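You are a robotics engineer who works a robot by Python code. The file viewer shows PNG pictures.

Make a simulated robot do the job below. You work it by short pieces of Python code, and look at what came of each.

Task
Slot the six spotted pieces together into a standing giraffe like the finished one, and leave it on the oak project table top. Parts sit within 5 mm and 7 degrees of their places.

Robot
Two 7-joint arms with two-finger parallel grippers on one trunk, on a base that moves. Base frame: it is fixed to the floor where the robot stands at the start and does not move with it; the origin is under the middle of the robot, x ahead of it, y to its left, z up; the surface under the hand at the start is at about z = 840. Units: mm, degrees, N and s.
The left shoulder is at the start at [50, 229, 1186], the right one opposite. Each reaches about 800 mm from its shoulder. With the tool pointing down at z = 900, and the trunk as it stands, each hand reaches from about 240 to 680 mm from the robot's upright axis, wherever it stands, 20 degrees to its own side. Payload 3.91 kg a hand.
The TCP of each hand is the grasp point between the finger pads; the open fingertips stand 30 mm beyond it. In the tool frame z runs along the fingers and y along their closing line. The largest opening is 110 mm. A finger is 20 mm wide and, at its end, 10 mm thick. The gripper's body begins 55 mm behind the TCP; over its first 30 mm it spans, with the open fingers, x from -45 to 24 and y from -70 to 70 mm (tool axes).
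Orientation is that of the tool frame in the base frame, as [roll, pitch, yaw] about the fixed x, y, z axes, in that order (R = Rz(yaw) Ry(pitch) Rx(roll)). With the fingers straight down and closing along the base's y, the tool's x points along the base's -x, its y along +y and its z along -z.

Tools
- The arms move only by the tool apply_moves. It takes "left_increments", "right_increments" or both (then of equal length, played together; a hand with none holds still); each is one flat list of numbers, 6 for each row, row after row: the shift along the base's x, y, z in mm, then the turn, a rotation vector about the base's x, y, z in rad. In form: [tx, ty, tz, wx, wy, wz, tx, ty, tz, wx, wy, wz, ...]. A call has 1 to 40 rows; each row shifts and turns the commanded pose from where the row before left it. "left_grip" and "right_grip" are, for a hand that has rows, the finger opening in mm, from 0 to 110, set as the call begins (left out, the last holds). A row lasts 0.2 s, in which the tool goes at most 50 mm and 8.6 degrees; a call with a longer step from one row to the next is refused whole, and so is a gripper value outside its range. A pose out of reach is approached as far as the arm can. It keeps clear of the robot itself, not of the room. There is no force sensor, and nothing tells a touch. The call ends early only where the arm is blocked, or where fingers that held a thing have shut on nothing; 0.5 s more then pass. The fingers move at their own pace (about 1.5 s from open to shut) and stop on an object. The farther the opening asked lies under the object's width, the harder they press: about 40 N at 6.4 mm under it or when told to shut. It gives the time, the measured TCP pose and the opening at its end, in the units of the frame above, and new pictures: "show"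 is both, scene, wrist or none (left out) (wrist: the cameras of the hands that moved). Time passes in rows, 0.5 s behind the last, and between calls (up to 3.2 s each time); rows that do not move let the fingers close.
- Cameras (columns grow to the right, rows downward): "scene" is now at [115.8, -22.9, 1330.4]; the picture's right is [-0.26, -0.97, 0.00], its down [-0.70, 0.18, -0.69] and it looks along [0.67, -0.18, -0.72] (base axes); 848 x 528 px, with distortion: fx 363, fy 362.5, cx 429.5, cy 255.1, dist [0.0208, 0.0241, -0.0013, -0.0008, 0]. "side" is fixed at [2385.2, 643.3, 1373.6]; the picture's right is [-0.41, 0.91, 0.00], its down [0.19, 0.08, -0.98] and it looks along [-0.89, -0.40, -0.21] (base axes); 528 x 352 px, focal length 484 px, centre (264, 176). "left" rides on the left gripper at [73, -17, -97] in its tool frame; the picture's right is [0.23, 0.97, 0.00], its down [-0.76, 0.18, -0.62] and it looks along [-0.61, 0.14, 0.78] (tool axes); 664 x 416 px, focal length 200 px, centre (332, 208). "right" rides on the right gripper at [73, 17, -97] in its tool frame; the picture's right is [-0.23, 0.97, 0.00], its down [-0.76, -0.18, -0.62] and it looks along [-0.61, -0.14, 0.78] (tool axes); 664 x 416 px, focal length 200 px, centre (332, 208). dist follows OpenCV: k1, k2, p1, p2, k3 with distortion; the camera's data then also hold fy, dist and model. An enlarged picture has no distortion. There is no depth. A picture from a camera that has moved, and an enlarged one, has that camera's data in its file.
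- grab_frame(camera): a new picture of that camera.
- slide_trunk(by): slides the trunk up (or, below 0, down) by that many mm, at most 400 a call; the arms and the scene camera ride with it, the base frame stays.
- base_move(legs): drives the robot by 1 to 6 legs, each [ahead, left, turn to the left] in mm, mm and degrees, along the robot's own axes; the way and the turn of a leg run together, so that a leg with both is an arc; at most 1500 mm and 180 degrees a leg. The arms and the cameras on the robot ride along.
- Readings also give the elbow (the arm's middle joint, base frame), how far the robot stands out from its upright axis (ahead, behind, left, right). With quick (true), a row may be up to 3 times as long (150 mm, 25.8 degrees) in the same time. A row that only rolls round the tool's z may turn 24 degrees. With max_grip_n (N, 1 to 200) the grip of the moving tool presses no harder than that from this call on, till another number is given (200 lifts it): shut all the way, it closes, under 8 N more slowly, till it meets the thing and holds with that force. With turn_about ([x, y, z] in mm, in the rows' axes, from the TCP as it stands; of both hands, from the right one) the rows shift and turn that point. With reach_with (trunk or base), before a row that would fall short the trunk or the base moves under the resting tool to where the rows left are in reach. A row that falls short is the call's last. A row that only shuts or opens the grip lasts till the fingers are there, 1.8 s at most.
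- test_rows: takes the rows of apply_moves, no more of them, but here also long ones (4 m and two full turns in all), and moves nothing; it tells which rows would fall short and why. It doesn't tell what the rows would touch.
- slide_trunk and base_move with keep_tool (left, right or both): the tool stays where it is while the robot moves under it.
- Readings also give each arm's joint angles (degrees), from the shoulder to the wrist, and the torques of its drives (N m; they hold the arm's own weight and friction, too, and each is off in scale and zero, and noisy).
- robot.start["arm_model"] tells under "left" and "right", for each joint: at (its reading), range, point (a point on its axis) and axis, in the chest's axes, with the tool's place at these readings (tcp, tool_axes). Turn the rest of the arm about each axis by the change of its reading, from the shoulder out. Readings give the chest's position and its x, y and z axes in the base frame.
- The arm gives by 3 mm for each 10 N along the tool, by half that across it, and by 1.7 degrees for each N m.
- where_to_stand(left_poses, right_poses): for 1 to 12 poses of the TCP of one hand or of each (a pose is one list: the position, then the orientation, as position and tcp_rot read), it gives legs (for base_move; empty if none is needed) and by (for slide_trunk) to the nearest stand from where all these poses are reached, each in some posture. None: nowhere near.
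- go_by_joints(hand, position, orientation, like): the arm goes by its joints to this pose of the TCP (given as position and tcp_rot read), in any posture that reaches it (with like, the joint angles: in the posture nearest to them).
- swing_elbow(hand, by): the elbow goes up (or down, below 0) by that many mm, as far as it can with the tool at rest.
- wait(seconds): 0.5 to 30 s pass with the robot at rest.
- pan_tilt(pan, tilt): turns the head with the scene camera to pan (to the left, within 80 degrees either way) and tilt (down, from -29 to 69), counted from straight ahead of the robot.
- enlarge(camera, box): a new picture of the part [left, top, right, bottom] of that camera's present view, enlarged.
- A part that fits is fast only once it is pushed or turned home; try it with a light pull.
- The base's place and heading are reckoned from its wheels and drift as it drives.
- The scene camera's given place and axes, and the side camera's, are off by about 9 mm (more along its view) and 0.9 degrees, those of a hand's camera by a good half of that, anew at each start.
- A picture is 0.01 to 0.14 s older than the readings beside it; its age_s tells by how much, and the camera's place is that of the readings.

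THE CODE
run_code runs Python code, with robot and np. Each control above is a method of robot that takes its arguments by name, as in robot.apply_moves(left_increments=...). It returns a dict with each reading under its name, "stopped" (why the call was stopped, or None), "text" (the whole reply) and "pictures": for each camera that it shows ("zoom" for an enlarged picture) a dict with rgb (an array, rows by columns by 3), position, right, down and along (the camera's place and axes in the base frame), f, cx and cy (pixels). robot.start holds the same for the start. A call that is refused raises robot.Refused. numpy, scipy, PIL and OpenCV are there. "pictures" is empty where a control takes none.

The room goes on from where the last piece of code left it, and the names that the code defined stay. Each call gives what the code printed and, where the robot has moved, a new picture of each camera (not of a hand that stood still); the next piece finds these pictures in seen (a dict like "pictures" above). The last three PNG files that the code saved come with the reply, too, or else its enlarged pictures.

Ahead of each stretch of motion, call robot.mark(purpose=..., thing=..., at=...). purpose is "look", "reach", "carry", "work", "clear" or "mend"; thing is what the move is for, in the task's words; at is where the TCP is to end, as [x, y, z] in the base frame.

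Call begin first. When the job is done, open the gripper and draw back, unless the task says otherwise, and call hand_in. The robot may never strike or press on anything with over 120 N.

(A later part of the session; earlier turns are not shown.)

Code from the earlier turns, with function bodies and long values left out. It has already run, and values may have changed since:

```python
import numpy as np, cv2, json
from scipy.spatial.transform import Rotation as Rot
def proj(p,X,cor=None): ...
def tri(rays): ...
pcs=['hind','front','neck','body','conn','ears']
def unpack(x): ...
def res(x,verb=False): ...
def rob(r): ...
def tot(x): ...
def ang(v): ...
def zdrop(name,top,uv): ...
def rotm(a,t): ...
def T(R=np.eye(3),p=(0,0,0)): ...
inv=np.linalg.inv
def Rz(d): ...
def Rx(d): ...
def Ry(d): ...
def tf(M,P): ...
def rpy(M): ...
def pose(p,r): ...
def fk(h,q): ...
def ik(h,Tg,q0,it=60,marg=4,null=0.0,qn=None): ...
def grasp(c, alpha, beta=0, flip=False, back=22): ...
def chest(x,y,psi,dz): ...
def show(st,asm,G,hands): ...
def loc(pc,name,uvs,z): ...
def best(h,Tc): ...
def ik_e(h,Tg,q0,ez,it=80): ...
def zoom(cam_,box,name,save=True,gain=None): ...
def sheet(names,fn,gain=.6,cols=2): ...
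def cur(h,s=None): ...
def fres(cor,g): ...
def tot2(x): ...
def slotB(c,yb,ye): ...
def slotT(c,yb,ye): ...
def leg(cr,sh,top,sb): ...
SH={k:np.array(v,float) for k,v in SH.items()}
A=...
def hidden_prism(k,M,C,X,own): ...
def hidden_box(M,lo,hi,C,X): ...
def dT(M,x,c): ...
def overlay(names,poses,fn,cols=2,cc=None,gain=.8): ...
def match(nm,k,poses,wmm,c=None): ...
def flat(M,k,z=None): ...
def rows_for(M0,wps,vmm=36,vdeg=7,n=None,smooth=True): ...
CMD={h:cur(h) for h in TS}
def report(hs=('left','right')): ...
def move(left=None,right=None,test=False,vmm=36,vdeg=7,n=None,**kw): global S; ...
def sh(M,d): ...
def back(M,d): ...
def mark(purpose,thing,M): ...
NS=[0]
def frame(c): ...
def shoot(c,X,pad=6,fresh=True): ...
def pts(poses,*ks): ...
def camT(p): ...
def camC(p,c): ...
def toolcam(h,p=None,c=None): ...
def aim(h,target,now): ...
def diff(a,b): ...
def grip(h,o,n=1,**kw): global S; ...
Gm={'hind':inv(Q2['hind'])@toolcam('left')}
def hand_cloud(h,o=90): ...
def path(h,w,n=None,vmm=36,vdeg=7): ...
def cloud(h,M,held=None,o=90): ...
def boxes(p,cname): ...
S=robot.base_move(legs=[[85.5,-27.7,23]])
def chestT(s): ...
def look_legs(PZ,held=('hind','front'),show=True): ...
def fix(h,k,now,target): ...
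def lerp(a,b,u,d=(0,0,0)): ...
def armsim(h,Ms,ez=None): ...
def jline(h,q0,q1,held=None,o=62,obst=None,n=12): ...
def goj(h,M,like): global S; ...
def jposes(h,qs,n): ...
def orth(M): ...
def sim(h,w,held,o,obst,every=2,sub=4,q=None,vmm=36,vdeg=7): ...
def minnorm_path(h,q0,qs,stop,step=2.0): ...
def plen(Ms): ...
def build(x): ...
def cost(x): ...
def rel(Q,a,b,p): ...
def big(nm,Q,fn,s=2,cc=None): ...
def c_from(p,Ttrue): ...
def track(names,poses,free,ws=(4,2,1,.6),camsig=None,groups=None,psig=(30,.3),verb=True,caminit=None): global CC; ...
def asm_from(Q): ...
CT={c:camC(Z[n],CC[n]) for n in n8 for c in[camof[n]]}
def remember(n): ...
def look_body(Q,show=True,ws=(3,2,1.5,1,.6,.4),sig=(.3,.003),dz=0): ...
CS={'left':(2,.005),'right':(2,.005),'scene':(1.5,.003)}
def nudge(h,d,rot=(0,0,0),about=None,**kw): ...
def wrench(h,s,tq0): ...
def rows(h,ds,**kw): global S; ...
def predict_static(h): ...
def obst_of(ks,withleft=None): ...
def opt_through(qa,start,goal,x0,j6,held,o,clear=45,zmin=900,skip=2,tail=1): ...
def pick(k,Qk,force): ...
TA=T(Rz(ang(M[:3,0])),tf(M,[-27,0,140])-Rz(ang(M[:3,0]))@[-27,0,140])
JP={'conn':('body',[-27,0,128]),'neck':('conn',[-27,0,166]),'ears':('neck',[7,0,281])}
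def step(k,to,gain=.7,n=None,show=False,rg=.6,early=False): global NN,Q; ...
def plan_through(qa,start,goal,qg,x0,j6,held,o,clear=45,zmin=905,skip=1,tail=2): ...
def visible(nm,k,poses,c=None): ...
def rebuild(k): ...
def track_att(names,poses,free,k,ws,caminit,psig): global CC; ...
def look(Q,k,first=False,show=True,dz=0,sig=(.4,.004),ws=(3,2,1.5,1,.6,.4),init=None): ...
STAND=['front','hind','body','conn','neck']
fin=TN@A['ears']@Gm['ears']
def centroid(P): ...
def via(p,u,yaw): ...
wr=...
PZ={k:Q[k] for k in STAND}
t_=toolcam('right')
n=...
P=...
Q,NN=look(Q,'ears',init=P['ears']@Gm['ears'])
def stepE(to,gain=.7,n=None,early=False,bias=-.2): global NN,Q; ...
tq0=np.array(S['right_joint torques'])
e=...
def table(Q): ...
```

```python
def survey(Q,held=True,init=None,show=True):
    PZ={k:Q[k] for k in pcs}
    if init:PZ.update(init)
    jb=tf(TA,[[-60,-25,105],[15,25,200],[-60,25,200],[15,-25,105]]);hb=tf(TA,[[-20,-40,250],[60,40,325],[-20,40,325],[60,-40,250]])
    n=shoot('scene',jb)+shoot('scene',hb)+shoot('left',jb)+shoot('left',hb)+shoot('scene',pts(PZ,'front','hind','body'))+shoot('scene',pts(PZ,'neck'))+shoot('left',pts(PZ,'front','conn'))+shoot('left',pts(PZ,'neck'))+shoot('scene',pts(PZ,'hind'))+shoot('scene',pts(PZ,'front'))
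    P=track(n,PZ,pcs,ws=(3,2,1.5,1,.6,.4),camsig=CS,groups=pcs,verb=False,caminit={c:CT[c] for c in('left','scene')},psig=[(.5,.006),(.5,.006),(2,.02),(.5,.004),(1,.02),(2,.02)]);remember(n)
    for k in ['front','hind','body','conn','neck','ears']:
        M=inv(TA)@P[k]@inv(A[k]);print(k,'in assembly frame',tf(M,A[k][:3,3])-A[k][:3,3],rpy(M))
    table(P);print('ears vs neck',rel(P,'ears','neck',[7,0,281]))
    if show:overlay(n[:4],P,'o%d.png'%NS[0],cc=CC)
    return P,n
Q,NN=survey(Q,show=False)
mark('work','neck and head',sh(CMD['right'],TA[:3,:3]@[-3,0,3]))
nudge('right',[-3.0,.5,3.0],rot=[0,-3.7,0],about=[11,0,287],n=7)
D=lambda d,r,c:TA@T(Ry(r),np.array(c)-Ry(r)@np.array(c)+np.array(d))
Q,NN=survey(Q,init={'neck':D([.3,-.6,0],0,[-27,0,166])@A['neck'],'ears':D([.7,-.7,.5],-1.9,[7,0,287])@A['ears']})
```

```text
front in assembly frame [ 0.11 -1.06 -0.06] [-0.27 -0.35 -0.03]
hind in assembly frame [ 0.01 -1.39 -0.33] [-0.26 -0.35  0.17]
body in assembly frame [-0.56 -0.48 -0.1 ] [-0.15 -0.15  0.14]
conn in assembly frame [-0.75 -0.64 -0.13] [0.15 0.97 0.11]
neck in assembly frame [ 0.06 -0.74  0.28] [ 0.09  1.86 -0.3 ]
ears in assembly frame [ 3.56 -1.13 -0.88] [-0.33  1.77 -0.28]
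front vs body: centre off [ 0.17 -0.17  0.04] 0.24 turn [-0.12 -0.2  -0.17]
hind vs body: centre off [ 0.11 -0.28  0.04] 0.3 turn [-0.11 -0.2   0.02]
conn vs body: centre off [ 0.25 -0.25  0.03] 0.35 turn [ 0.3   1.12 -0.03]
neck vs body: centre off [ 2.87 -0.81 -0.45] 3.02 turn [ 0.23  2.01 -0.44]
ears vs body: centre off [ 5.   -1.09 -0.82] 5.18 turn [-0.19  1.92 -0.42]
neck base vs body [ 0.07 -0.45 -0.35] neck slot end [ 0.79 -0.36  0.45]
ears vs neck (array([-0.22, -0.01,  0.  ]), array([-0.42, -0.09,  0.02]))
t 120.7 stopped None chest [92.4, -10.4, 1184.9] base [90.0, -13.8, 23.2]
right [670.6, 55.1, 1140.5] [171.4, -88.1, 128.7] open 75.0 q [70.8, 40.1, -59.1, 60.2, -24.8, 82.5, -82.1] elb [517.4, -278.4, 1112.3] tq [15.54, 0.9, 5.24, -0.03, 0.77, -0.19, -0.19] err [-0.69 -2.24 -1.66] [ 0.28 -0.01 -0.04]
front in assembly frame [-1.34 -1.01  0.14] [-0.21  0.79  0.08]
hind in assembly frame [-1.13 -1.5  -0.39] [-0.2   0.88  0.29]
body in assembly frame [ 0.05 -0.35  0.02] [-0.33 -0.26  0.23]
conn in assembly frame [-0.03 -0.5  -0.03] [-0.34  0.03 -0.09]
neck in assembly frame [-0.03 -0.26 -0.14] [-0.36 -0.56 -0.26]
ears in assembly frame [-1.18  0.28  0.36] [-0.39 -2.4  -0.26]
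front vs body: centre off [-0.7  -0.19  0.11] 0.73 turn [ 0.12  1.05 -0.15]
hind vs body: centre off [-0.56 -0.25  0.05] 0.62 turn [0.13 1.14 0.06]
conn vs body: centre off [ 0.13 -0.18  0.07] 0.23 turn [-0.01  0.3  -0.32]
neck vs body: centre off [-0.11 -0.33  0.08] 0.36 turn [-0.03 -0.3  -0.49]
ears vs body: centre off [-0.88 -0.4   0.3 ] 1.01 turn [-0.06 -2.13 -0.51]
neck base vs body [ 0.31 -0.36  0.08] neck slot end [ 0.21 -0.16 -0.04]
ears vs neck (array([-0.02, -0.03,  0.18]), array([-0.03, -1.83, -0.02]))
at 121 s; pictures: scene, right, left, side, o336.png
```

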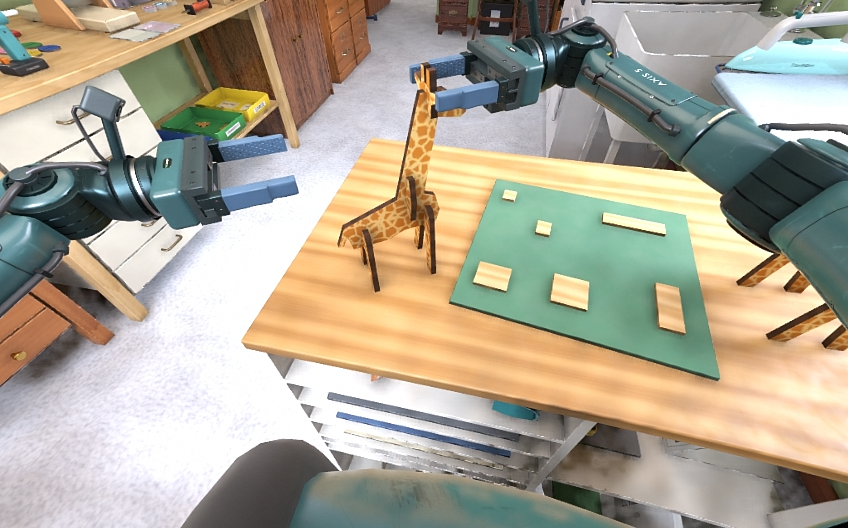

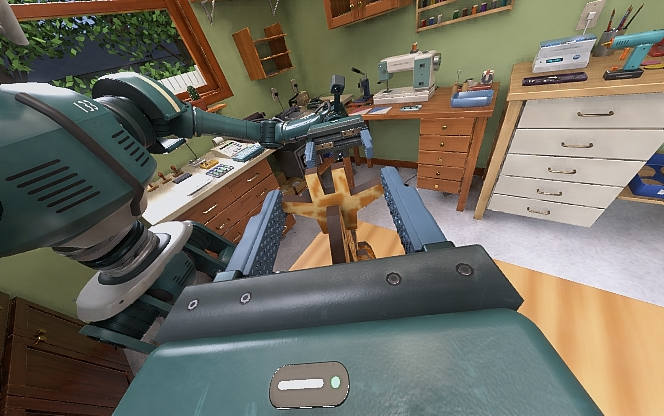

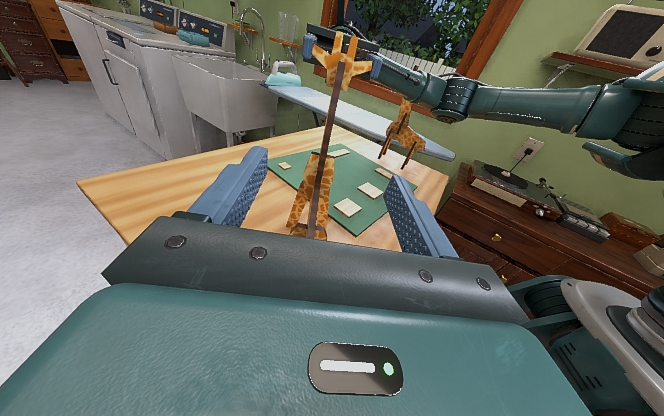

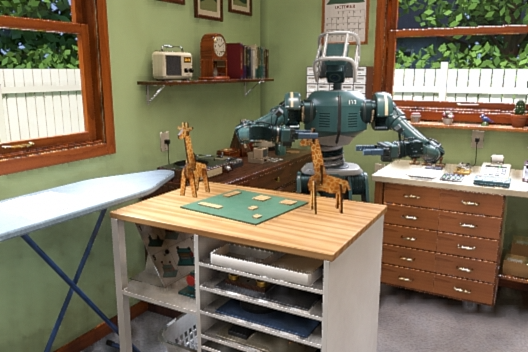

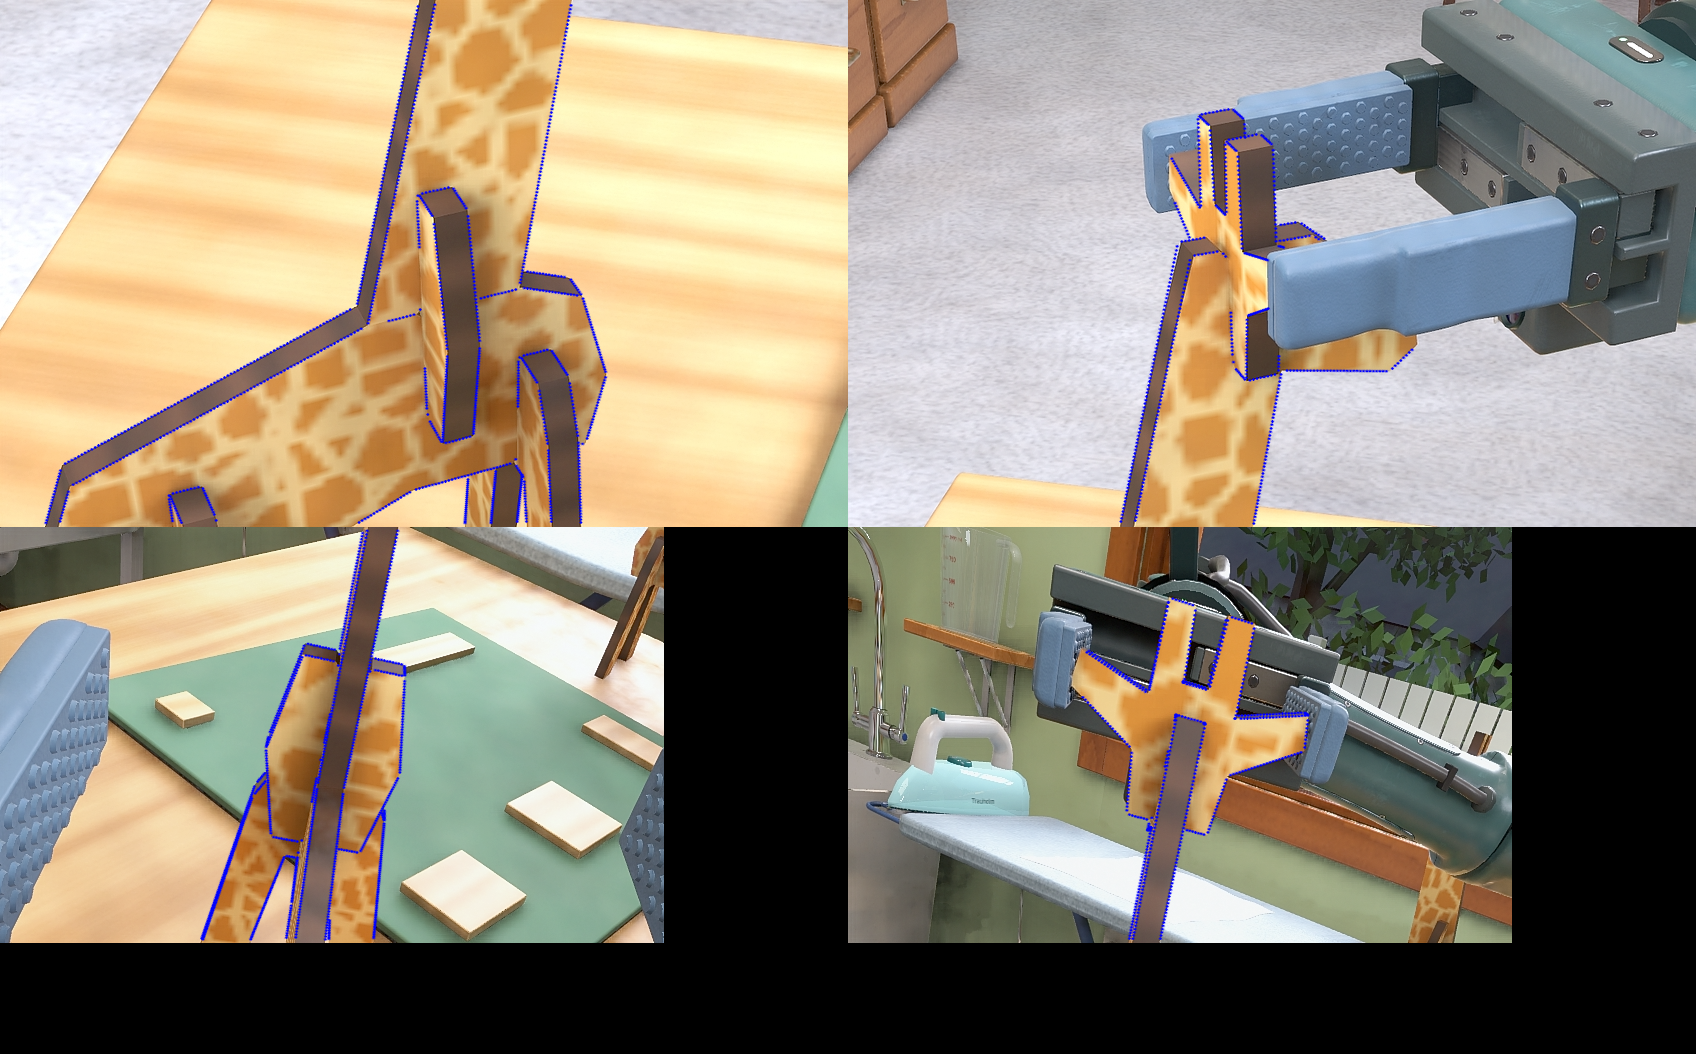

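```python
Qa=Q
nudge('right',[1.7,0,0],rot=[0,1.6,0],about=[7,0,287],n=6)
Dn=lambda k,d,r,c:dT(Qa[k],np.r_[TA[:3,:3]@d,TA[:3,:3]@np.radians([0,r,0])],tf(TA,c))
Q,NN=survey(Q,init={'neck':Dn('neck',[1.7,0,0],1.4,[7,0,287]),'ears':Dn('ears',[1.7,0,0],1.6,[7,0,287]),'body':Dn('body',[-1.5,0,0],0,[0,0,0]),'conn':Dn('conn',[-1.5,0,0],.7,[-27,0,140])})
```

```text
t 122.2 stopped None chest [92.4, -10.4, 1185.0] base [90.0, -13.8, 23.2]
right [674.2, 54.3, 1141.5] [170.1, -89.3, 129.9] open 75.0 q [70.2, 39.9, -58.6, 59.6, -24.1, 82.9, -82.4] elb [518.9, -277.6, 1110.8] tq [16.65, 1.65, 5.41, 0.26, 0.76, 0.02, -0.12] err [ 1.85 -1.22 -0.11] [-0.15 -0.08 -0.14]
front in assembly frame [-1.6  -1.09  0.05] [-0.28  0.59  0.11]
hind in assembly frame [-1.42 -1.52 -0.32] [-0.27  0.64  0.31]
body in assembly frame [-0.6  -0.42  0.01] [-0.28 -0.18  0.22]
conn in assembly frame [-0.72 -0.53 -0.02] [-0.26  0.52 -0.21]
neck in assembly frame [-0.19 -0.24  0.2 ] [-0.67  0.55 -0.41]
ears in assembly frame [0.86 0.85 0.16] [-0.57 -1.03 -0.3 ]
front vs body: centre off [-0.48 -0.16  0.04] 0.51 turn [ 0.    0.77 -0.1 ]
hind vs body: centre off [-0.36 -0.21 -0.02] 0.42 turn [0.01 0.82 0.1 ]
conn vs body: centre off [ 0.18 -0.14  0.06] 0.24 turn [ 0.02  0.71 -0.42]
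neck vs body: centre off [ 1.37  0.1  -0.05] 1.37 turn [-0.39  0.73 -0.63]
ears vs body: centre off [1.83 0.43 0.12] 1.88 turn [-0.29 -0.85 -0.52]
neck base vs body [ 0.34 -0.41 -0.02] neck slot end [ 0.6  -0.03  0.27]
ears vs neck (array([-0.06,  0.  ,  0.29]), array([ 0.1 , -1.59,  0.09]))
at 122 s; pictures: scene, side, o346.png
```

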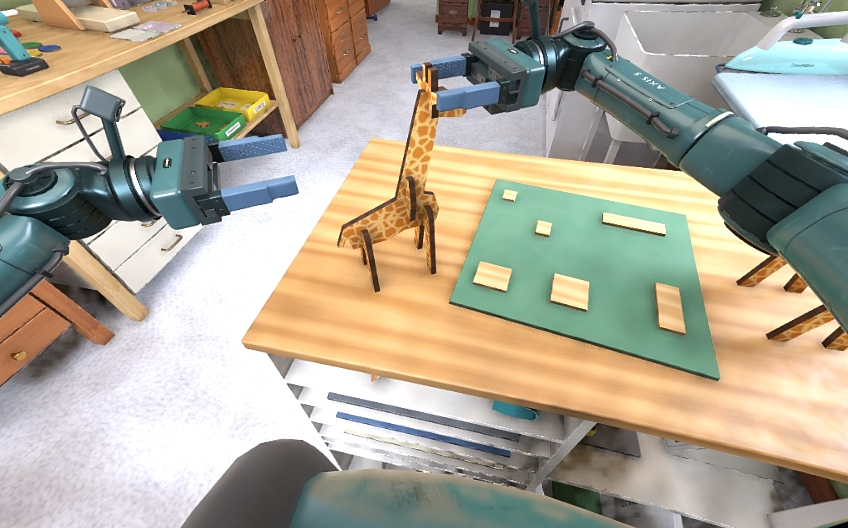

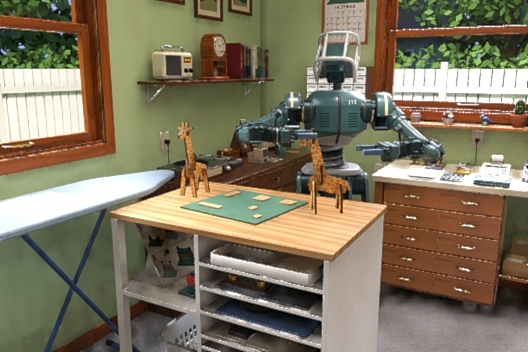

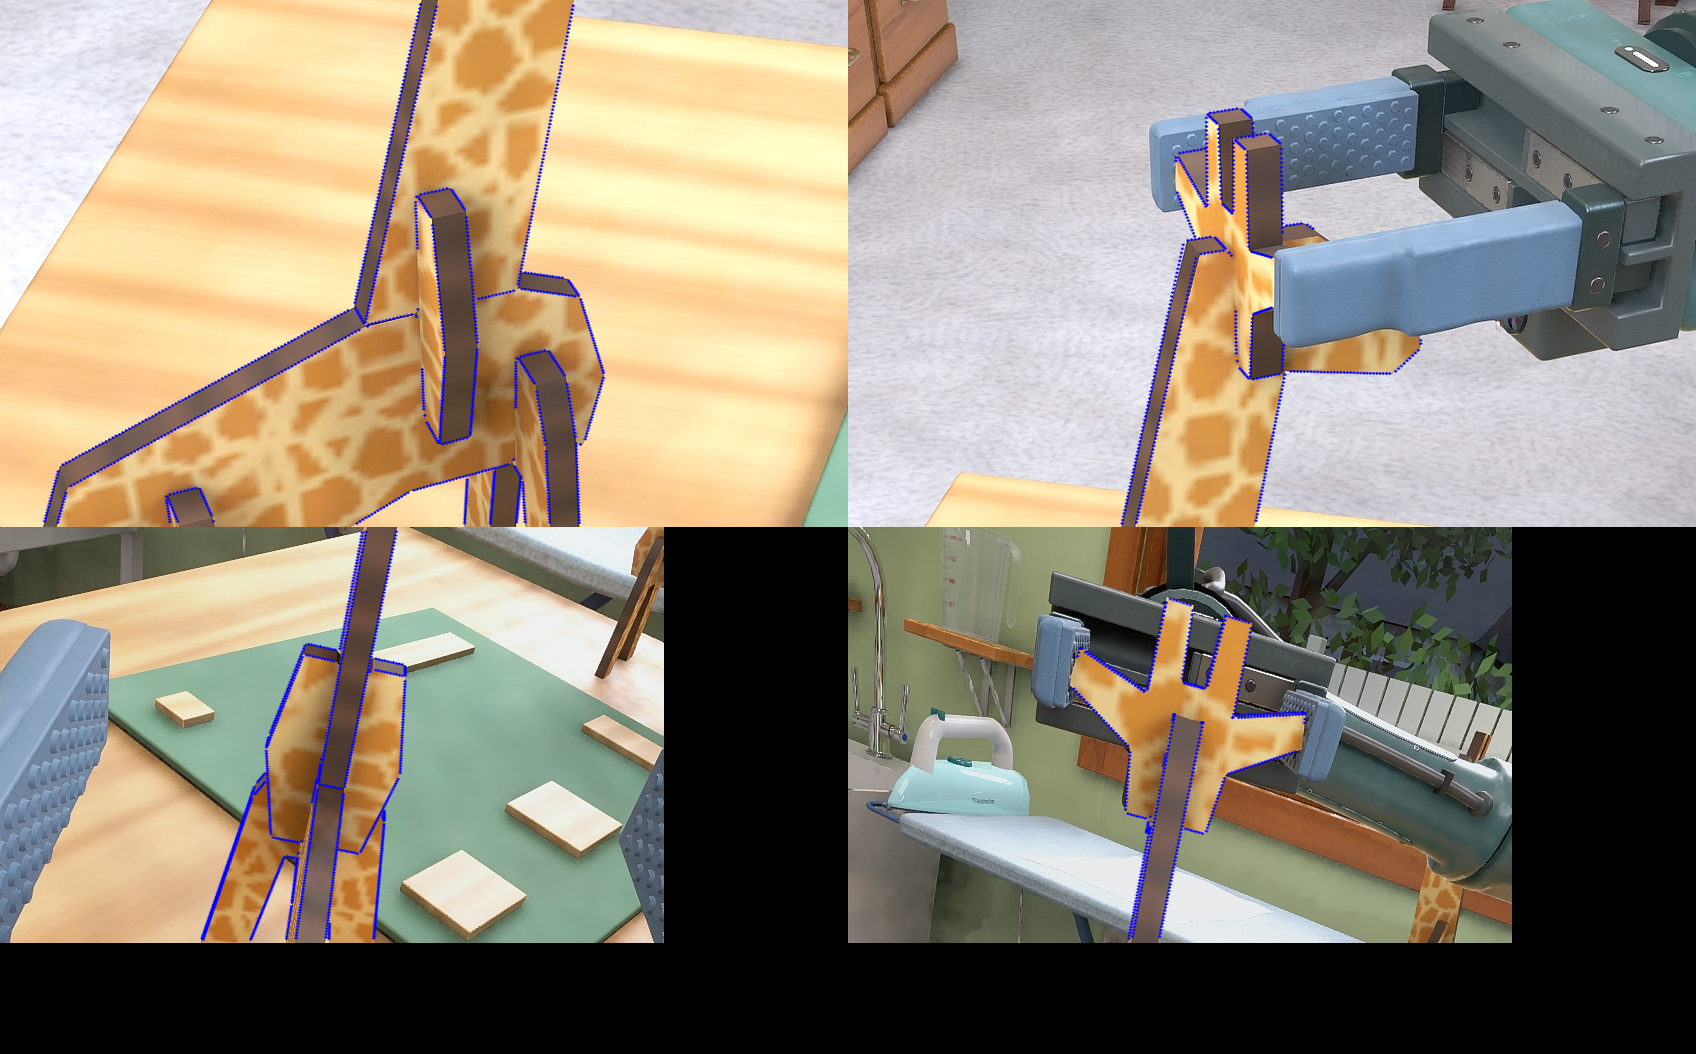

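```python
mark('clear','ears',back(CMD['right'],110))
grip('right',100)
Q,NN=survey(Q)
```

```text
t 123.0 stopped None chest [92.4, -10.4, 1185.0] base [90.0, -13.8, 23.2]
right [674.2, 54.2, 1141.4] [123.6, -89.6, 176.4] open 100.0 q [69.9, 39.8, -58.4, 59.5, -23.8, 82.9, -82.8] elb [519.3, -277.3, 1108.0] tq [15.91, 0.7, 5.02, 0.15, 0.74, -0.07, -0.15] err [ 1.85 -1.32 -0.21] [ 0.36 -0.03 -0.14]
front in assembly frame [-0.9  -1.1   0.04] [-0.29 -0.01  0.07]
hind in assembly frame [-0.71 -1.47 -0.23] [-0.28 -0.08  0.27]
body in assembly frame [-0.9  -0.4  -0.07] [-0.32 -0.1   0.21]
conn in assembly frame [-1.1  -0.51 -0.04] [-0.23  1.1   0.15]
neck in assembly frame [-0.21 -0.34  0.39] [-0.29  1.74 -0.31]
ears in assembly frame [ 3.19  0.07 -0.68] [-0.21  1.59 -0.19]
front vs body: centre off [-0.07 -0.15  0.11] 0.2 turn [ 0.02  0.1  -0.13]
hind vs body: centre off [ 0.03 -0.16  0.02] 0.16 turn [0.04 0.03 0.06]
conn vs body: centre off [ 0.24 -0.17  0.08] 0.3 turn [ 0.09  1.2  -0.05]
neck vs body: centre off [ 2.73 -0.46 -0.31] 2.79 turn [ 0.03  1.85 -0.51]
ears vs body: centre off [ 4.77 -0.58 -0.64] 4.85 turn [ 0.11  1.69 -0.39]
neck base vs body [ 0.15 -0.38 -0.22] neck slot end [ 0.8  -0.19  0.51]
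ears vs neck (array([-0.1 ,  0.03,  0.02]), array([ 0.07, -0.16,  0.12]))
at 123 s; pictures: scene, right, side, o356.png
```

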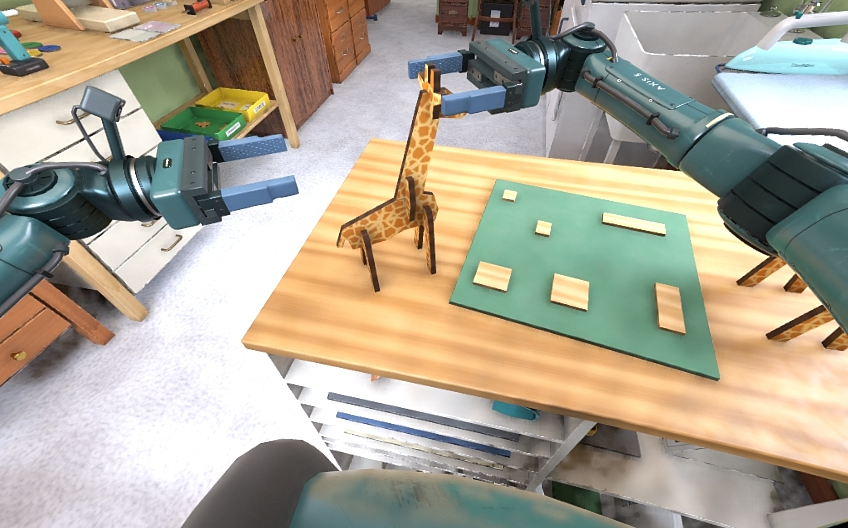

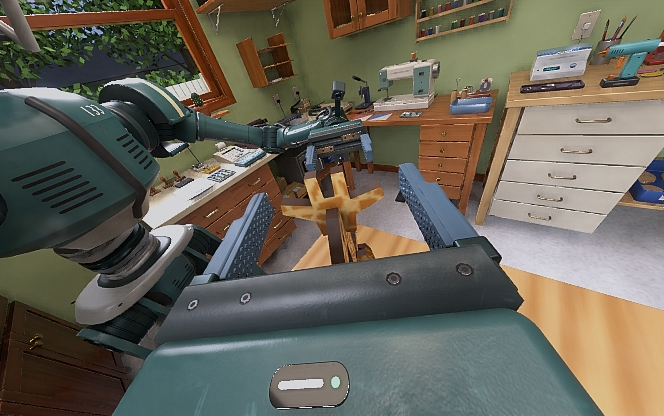

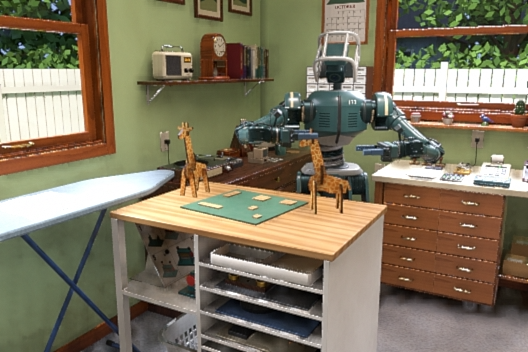

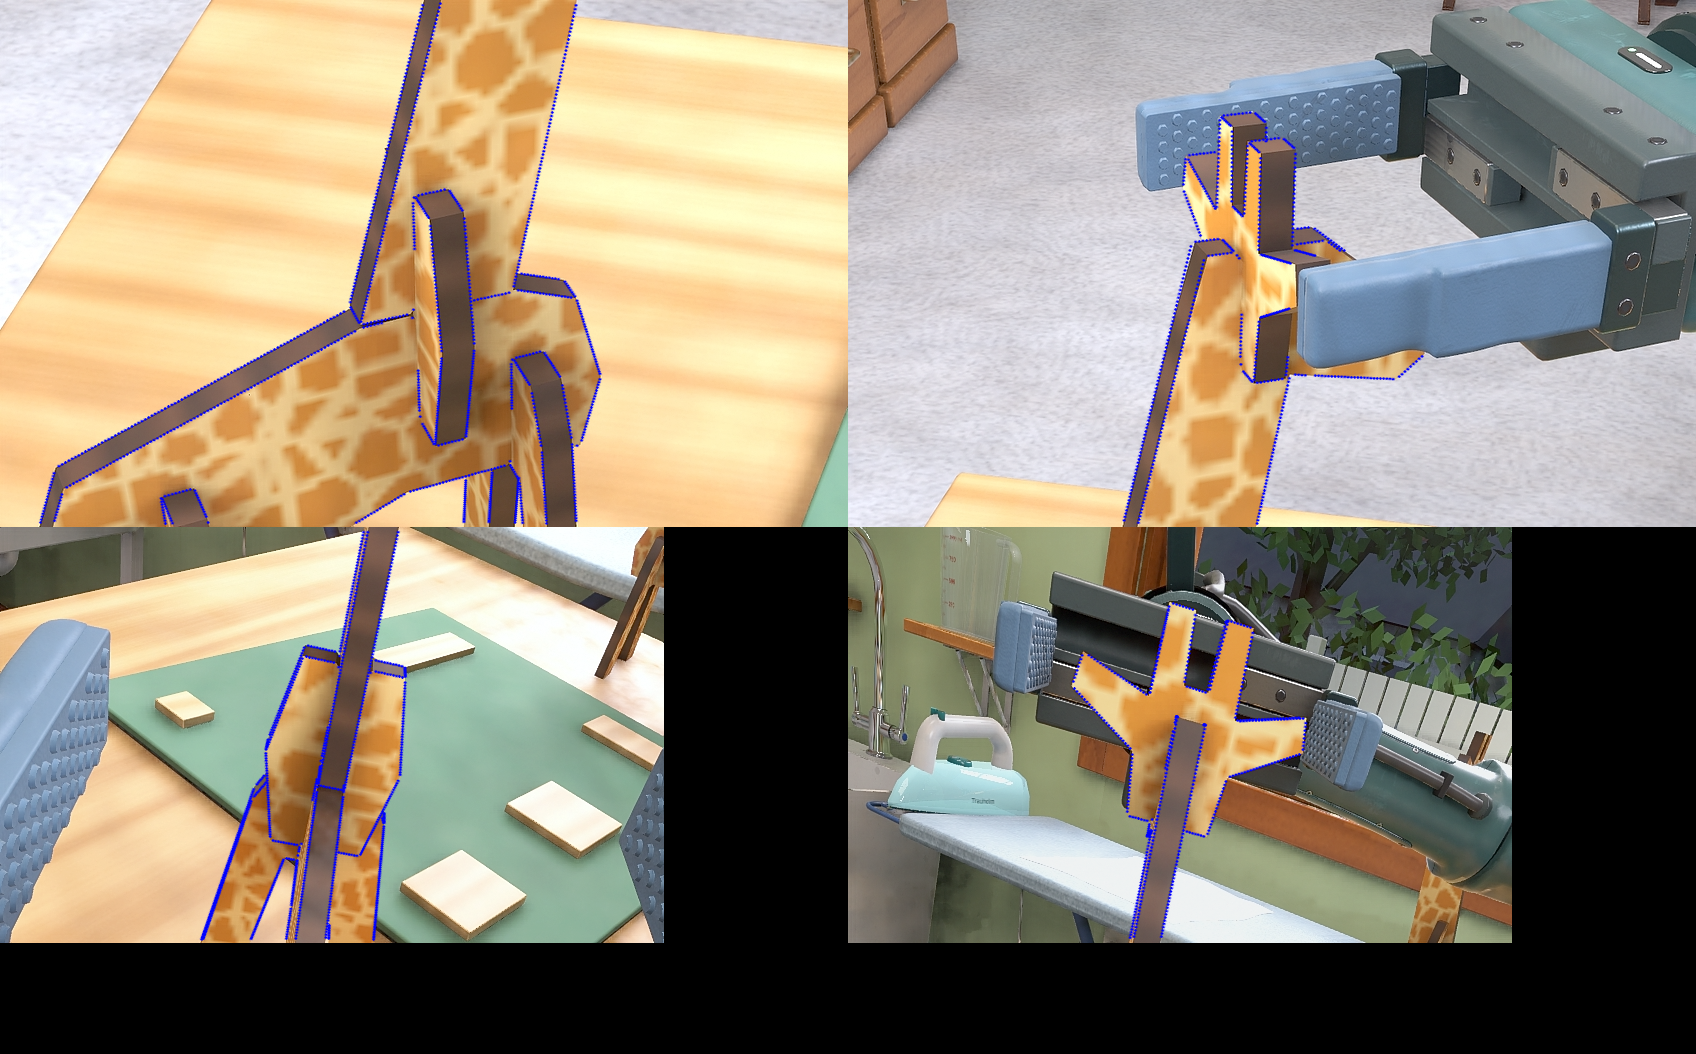

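```python
np.set_printoptions(precision=2,suppress=True)
print(CMD['right']); print(cur('right')); print(CMD['left'])
print(S['text'] if 'text' in S else S.keys())
print(pcs)
```

```text
[[  -0.01    0.86   -0.5   672.35]
 [   0.01    0.5     0.86   55.52]
 [   1.      0.     -0.01 1141.61]
 [   0.      0.      0.      1.  ]]
[[  -0.01    0.87   -0.5   674.2 ]
 [   0.      0.5     0.87   54.2 ]
 [   1.      0.01   -0.   1141.4 ]
 [   0.      0.      0.      1.  ]]
[[   0.     -0.86    0.5   554.87]
 [   0.     -0.5    -0.86  257.08]
 [   1.      0.      0.   1076.  ]
 [   0.      0.      0.      1.  ]]
clock: 123.0
left_position: [556.5, 255.9, 1077.7]
left_tcp_rot: [165.2, -89.6, -45.1]
left_opening: 88.1
left_joint angles: [48.3, 35.7, -45.0, 86.6, -45.6, 50.9, -73.1]
left_joint torques: [12.92, 1.84, 4.84, 4.3, 0.66, -0.41, -0.07]
left_elbow: [167.0, 455.7, 1024.5]
right_position: [674.2, 54.2, 1141.4]
right_tcp_rot: [123.6, -89.6, 176.4]
right_opening: 100.0
right_joint angles: [69.9, 39.8, -58.4, 59.5, -23.8, 82.9, -82.8]
right_joint torques: [15.91, 0.7, 5.02, 0.15, 0.74, -0.07, -0.15]
right_elbow: [519.3, -277.3, 1108.0]
right joints allow a turn about the tool's z of: [280.0, -100.0]
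trunk travel left (down, up): [-405.0, 98.0]
robot x, y, heading: [90.0, -13.8, 23.2]
stands out: [632.0, 295.0, 473.0, 485.0]
chest position: [92.4, -10.4, 1185.0]
chest axes: [[0.9188, 0.3948, 0.0], [-0.3948, 0.9188, 0.0], [0.0, 0.0, 1.0]]
head pan, tilt: [-14.9, 46.0]
['hind', 'front', 'neck', 'body', 'conn', 'ears']
at 123 s; pictures: none, as the robot has not moved
```

```python
M0=CMD['right'].copy()
def yawed(M,deg,p):
    R=Rot.from_euler('z',deg,degrees=True).as_matrix()@M[:3,:3]
    return T(R,np.array(p,float))
w1=sh(back(M0,36),[0,0,4])
w2=yawed(M0,-5,[700,-20,1165])
w3=yawed(M0,-18,[660,-110,1200])
wps=[w1,w2,w3]
ob=obst_of(pcs,CMD['left'])
sim('right',wps,None,100,ob,every=1)
move(right=wps,test=True)
```

```text
1 [ 678.   45. 1143.] [ 71.  40. -58.  58. -24.  84. -82.] dq 2 0.0 elb [ 521. -278. 1113.] minz 1098 obst 13 178 model 282 228
2 [ 687.   26. 1147.] [ 72.  41. -58.  56. -23.  88. -83.] dq 3 0.0 elb [ 521. -283. 1117.] minz 1103 obst 23 199 model 267 221
3 [ 694.    0. 1157.] [ 71.  45. -57.  57. -23.  87. -81.] dq 4 0.0 elb [ 515. -303. 1121.] minz 1112 obst 47 227 model 237 203
4 [ 693.  -28. 1168.] [ 70.  51. -56.  63. -21.  84. -80.] dq 6 0.0 elb [ 504. -332. 1124.] minz 1123 obst 59 254 model 202 181
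5 [ 684.  -55. 1179.] [ 68.  58. -54.  70. -19.  80. -79.] dq 8 0.001 elb [ 485. -367. 1128.] minz 1134 obst 77 281 model 165 160
6 [ 673.  -81. 1189.] [ 65.  65. -53.  78. -17.  75. -78.] dq 7 0.001 elb [ 463. -399. 1135.] minz 1144 obst 99 307 model 133 145
7 [ 665. -100. 1196.] [ 63.  70. -51.  82. -15.  73. -78.] dq 5 0.0 elb [ 445. -420. 1142.] minz 1151 obst 118 327 model 113 137
8 [ 660. -110. 1200.] [ 62.  73. -51.  84. -14.  72. -78.] dq 2 0.0 elb [ 436. -429. 1146.] minz 1155 obst 128 338 model 104 134
8 rows every row is in reach
at 123 s; pictures: scene, side
```

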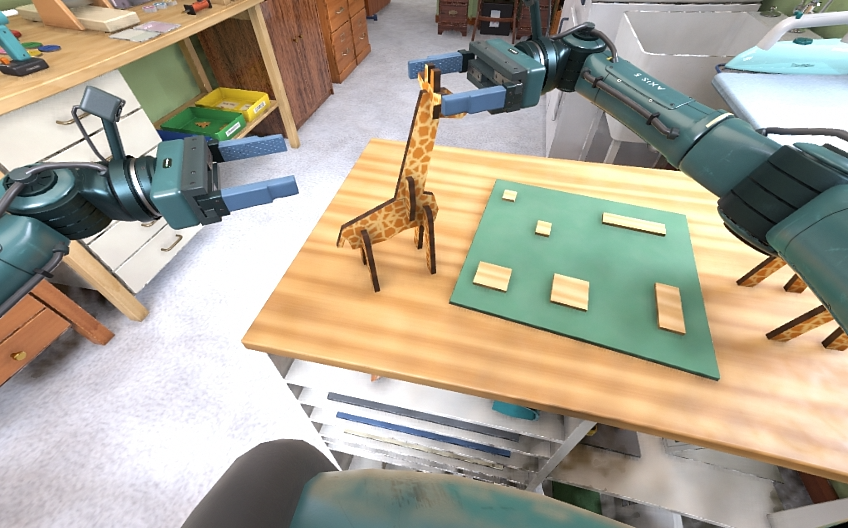

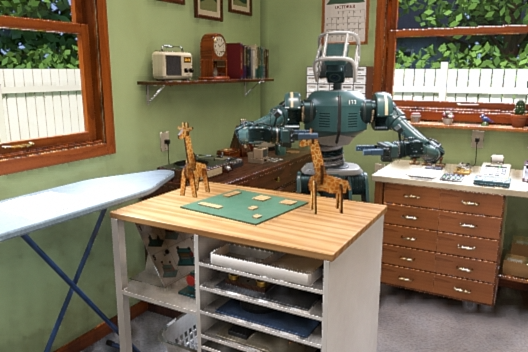

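```python
w1=sh(back(M0,36),[0,0,4])
w2=yawed(M0,-4,[699,-15,1168])
w3=yawed(M0,-11,[680,-65,1210])
wps=[w1,w2,w3]
sim('right',wps,None,100,ob,every=1)
move(right=wps,test=True)
mark('clear','ears',w3)
move(right=wps)
```

```text
1 [ 678.   46. 1143.] [ 71.  40. -58.  58. -24.  84. -82.] dq 1 0.0 elb [ 521. -278. 1113.] minz 1098 obst 13 177 model 283 228
2 [ 686.   28. 1148.] [ 72.  41. -58.  56. -23.  87. -82.] dq 3 0.0 elb [ 521. -282. 1117.] minz 1103 obst 21 198 model 268 222
3 [ 693.    4. 1158.] [ 72.  44. -57.  57. -23.  88. -81.] dq 3 0.0 elb [ 517. -298. 1122.] minz 1114 obst 45 223 model 243 207
4 [ 694.  -20. 1174.] [ 72.  49. -56.  61. -22.  86. -79.] dq 5 0.0 elb [ 509. -322. 1127.] minz 1129 obst 61 249 model 213 188
5 [ 689.  -42. 1190.] [ 71.  54. -55.  66. -21.  82. -77.] dq 6 0.0 elb [ 497. -348. 1132.] minz 1146 obst 80 272 model 185 171
6 [ 683.  -57. 1203.] [ 70.  58. -54.  71. -20.  80. -76.] dq 4 0.0 elb [ 487. -367. 1136.] minz 1158 obst 96 289 model 165 161
7 [ 680.  -65. 1210.] [ 70.  60. -54.  72. -19.  79. -75.] dq 2 0.0 elb [ 482. -376. 1139.] minz 1165 obst 105 298 model 157 157
7 rows every row is in reach
t 124.8 stopped None chest [92.4, -10.4, 1185.0] base [90.0, -13.8, 23.2]
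right [682.2, -68.9, 1207.0] [171.2, -89.6, 118.1] open 100.0 q [69.2, 59.5, -51.8, 71.2, -19.9, 80.4, -74.7] elb [478.4, -371.3, 1133.8] tq [12.89, 3.22, 5.83, -0.23, 0.62, -0.34, -0.17] err [ 2.2 -3.9 -3. ] [0.09 0.1  0.16]
at 125 s; pictures: scene, right, left, side
```

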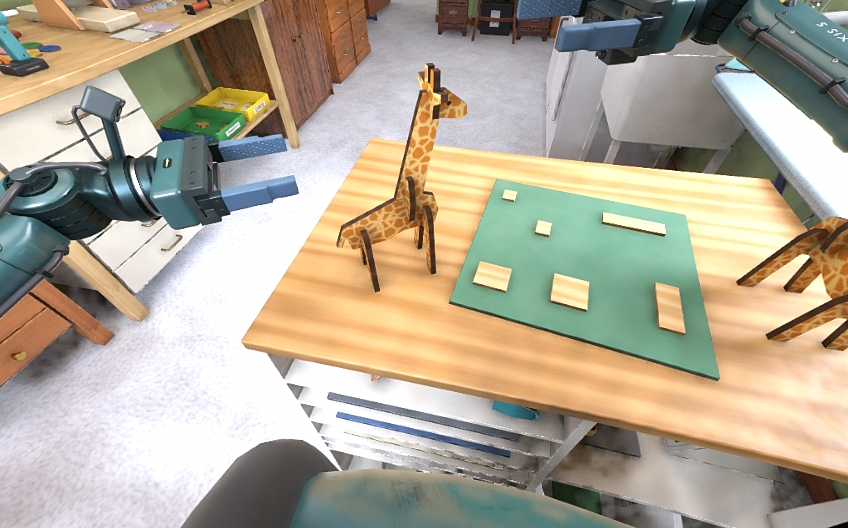

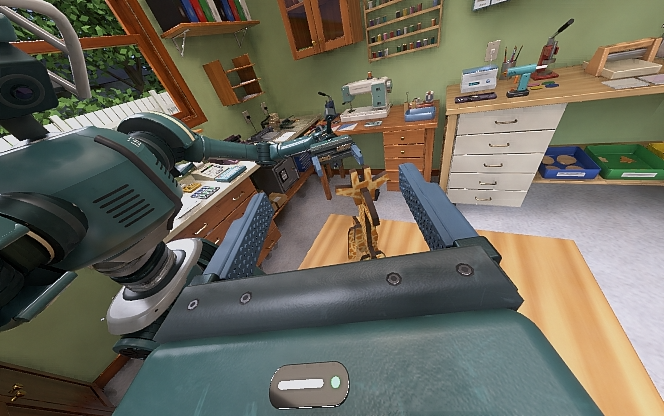

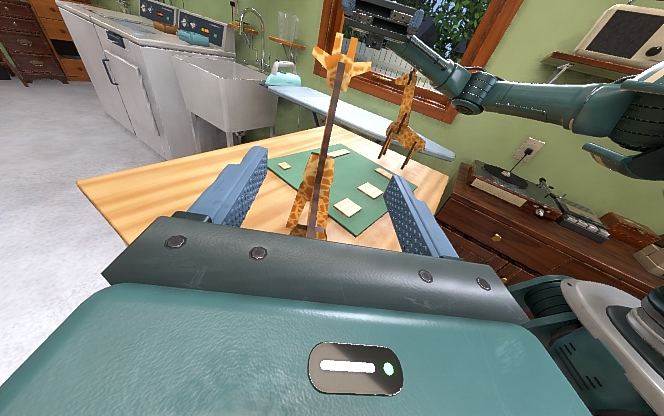

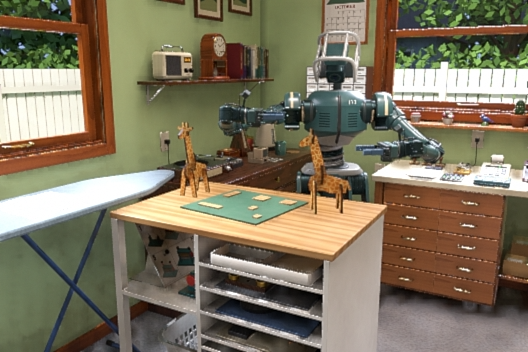

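```python
Q,NN=survey(Q)
```

```text
front in assembly frame [-0.82 -1.07  0.03] [-0.3  -0.04  0.06]
hind in assembly frame [-0.65 -1.49 -0.19] [-0.27 -0.12  0.25]
body in assembly frame [-0.9  -0.37 -0.09] [-0.33 -0.11  0.21]
conn in assembly frame [-1.13 -0.47 -0.06] [-0.23  1.07  0.2 ]
neck in assembly frame [-0.25 -0.3   0.37] [-0.3   1.72 -0.31]
ears in assembly frame [ 3.09  0.12 -0.69] [-0.25  1.59 -0.23]
front vs body: centre off [-0.05 -0.14  0.11] 0.18 turn [ 0.03  0.07 -0.15]
hind vs body: centre off [ 0.04 -0.22  0.09] 0.24 turn [ 0.06 -0.01  0.04]
conn vs body: centre off [ 0.21 -0.17  0.07] 0.28 turn [ 0.1   1.18 -0.  ]
neck vs body: centre off [ 2.68 -0.46 -0.31] 2.74 turn [ 0.03  1.83 -0.51]
ears vs body: centre off [ 4.71 -0.57 -0.63] 4.79 turn [ 0.07  1.7  -0.43]
neck base vs body [ 0.12 -0.38 -0.22] neck slot end [ 0.78 -0.19  0.5 ]
ears vs neck (array([-0.1 ,  0.03,  0.01]), array([ 0.04, -0.13,  0.08]))
at 125 s; pictures: o366.png
```

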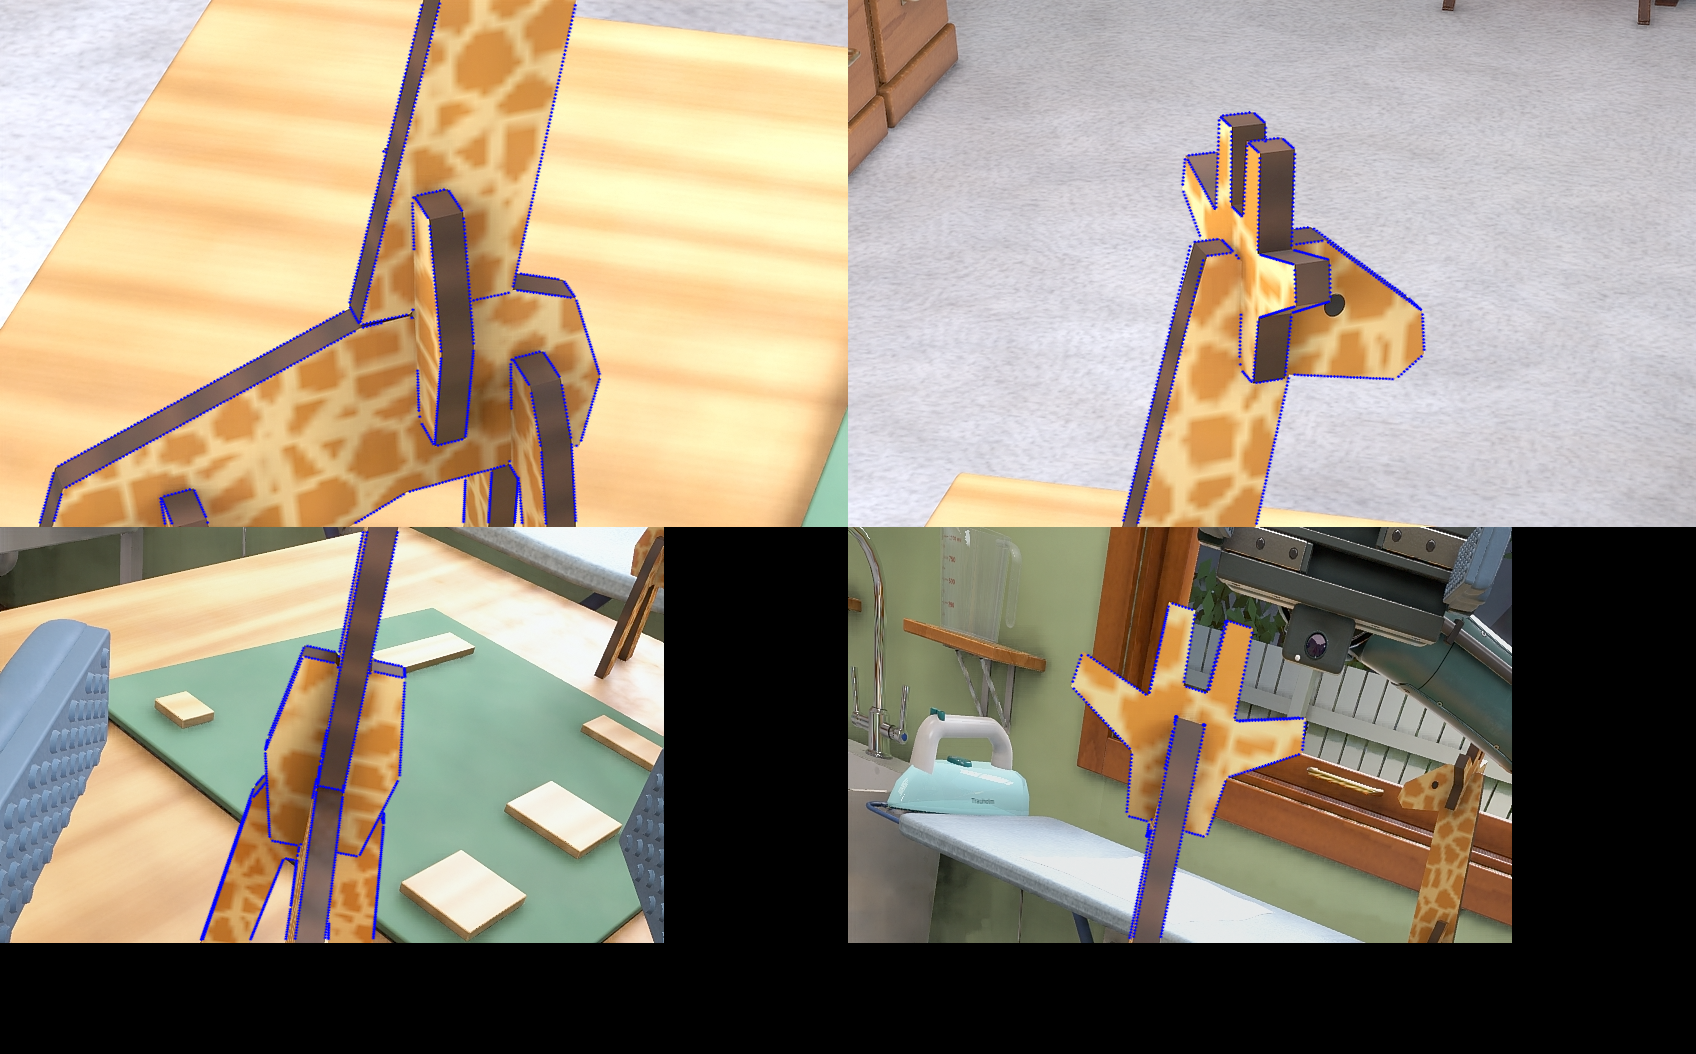

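```python
for k in ['body','conn','neck','ears']:
    print(k, np.round(SH[k],2).tolist()); print(A[k]); print(centroid(SH[k]))
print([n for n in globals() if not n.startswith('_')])
for k in ['conn','neck','ears']:
    V=tf(A[k],np.c_[SH[k],np.zeros(len(SH[k]))])
    print(k,'max vertex off vs body',max(np.linalg.norm(rel(Q,k,'body',v)[0]) for v in V))
```

```text
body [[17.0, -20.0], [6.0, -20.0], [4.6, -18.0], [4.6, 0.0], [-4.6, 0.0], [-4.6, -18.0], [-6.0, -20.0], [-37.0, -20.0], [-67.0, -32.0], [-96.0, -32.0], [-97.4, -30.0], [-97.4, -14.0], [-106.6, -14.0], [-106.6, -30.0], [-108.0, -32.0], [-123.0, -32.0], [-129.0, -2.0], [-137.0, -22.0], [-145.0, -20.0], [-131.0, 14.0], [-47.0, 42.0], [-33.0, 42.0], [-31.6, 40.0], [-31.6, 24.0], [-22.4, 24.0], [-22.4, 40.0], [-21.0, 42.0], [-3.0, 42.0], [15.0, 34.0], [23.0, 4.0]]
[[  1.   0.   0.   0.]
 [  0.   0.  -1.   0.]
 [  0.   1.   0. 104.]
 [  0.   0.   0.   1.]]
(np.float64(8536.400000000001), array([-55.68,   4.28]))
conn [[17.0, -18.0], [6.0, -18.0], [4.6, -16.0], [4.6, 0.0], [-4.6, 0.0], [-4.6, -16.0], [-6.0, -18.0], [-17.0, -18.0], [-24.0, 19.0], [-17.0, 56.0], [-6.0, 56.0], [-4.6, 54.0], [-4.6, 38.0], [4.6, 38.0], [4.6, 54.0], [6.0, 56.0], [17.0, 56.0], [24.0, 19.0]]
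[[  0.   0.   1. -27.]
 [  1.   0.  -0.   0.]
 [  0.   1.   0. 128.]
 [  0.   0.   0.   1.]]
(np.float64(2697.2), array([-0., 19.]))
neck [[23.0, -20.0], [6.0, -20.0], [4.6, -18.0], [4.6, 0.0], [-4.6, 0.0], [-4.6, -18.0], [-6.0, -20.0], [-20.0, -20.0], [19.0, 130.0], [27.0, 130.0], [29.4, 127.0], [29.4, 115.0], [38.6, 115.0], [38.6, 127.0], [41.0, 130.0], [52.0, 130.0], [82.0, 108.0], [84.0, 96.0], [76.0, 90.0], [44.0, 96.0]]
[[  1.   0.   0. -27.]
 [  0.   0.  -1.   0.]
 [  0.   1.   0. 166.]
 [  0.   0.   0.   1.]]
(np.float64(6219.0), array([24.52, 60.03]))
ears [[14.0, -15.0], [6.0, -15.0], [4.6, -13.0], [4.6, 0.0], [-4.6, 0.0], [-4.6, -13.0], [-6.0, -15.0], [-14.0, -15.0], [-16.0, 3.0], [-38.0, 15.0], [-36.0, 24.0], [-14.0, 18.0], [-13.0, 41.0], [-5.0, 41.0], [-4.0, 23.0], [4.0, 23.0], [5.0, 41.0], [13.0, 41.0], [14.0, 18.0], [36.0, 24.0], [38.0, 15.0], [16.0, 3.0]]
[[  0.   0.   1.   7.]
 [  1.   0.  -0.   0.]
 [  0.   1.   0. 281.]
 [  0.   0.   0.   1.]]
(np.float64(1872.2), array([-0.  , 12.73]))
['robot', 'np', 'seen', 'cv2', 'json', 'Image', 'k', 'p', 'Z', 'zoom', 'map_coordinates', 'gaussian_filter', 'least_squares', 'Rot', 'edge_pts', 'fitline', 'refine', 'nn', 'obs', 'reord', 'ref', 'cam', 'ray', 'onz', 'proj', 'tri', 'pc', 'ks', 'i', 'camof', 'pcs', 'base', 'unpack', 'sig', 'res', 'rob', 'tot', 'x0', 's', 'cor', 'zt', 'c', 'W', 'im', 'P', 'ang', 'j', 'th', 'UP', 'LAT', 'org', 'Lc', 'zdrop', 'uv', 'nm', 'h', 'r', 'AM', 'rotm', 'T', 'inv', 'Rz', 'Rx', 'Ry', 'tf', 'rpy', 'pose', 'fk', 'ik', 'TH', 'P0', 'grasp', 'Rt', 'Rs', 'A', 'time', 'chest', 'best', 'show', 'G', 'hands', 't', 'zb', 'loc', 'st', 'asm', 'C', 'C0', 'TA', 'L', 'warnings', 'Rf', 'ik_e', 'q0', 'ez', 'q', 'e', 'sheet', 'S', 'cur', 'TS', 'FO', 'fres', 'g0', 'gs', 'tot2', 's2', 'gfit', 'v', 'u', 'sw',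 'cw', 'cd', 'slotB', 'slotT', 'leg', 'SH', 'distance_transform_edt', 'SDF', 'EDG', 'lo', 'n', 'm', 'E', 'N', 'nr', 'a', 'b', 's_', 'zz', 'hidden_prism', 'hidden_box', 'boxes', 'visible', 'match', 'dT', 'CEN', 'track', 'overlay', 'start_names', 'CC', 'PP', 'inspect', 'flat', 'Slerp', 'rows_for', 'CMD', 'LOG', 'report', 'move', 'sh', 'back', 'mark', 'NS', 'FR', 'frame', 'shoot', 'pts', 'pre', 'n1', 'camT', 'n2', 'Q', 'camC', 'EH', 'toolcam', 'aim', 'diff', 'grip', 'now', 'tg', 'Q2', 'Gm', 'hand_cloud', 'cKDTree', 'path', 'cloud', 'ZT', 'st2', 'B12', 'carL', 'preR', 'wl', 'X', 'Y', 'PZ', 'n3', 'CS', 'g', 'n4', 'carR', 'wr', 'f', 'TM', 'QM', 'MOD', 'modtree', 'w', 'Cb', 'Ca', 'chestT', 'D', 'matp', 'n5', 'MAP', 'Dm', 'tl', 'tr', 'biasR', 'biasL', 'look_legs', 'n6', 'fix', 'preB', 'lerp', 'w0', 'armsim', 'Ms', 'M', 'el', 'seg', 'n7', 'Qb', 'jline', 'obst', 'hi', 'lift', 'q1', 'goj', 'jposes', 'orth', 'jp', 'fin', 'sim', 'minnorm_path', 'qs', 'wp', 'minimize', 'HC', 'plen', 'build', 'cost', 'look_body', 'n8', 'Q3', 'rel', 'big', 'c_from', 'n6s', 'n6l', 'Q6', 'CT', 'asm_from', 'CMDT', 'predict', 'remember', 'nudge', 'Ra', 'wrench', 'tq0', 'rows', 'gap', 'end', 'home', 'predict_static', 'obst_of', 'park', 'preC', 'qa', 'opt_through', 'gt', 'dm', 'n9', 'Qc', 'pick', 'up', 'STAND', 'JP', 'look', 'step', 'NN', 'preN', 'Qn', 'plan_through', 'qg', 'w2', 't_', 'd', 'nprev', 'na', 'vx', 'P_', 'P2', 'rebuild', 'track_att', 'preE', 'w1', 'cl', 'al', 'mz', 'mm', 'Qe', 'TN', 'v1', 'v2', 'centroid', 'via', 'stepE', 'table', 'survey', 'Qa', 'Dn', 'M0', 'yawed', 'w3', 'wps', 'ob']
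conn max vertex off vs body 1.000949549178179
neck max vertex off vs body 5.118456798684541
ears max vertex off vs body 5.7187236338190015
at 125 s; pictures: none, as the robot has not moved
```

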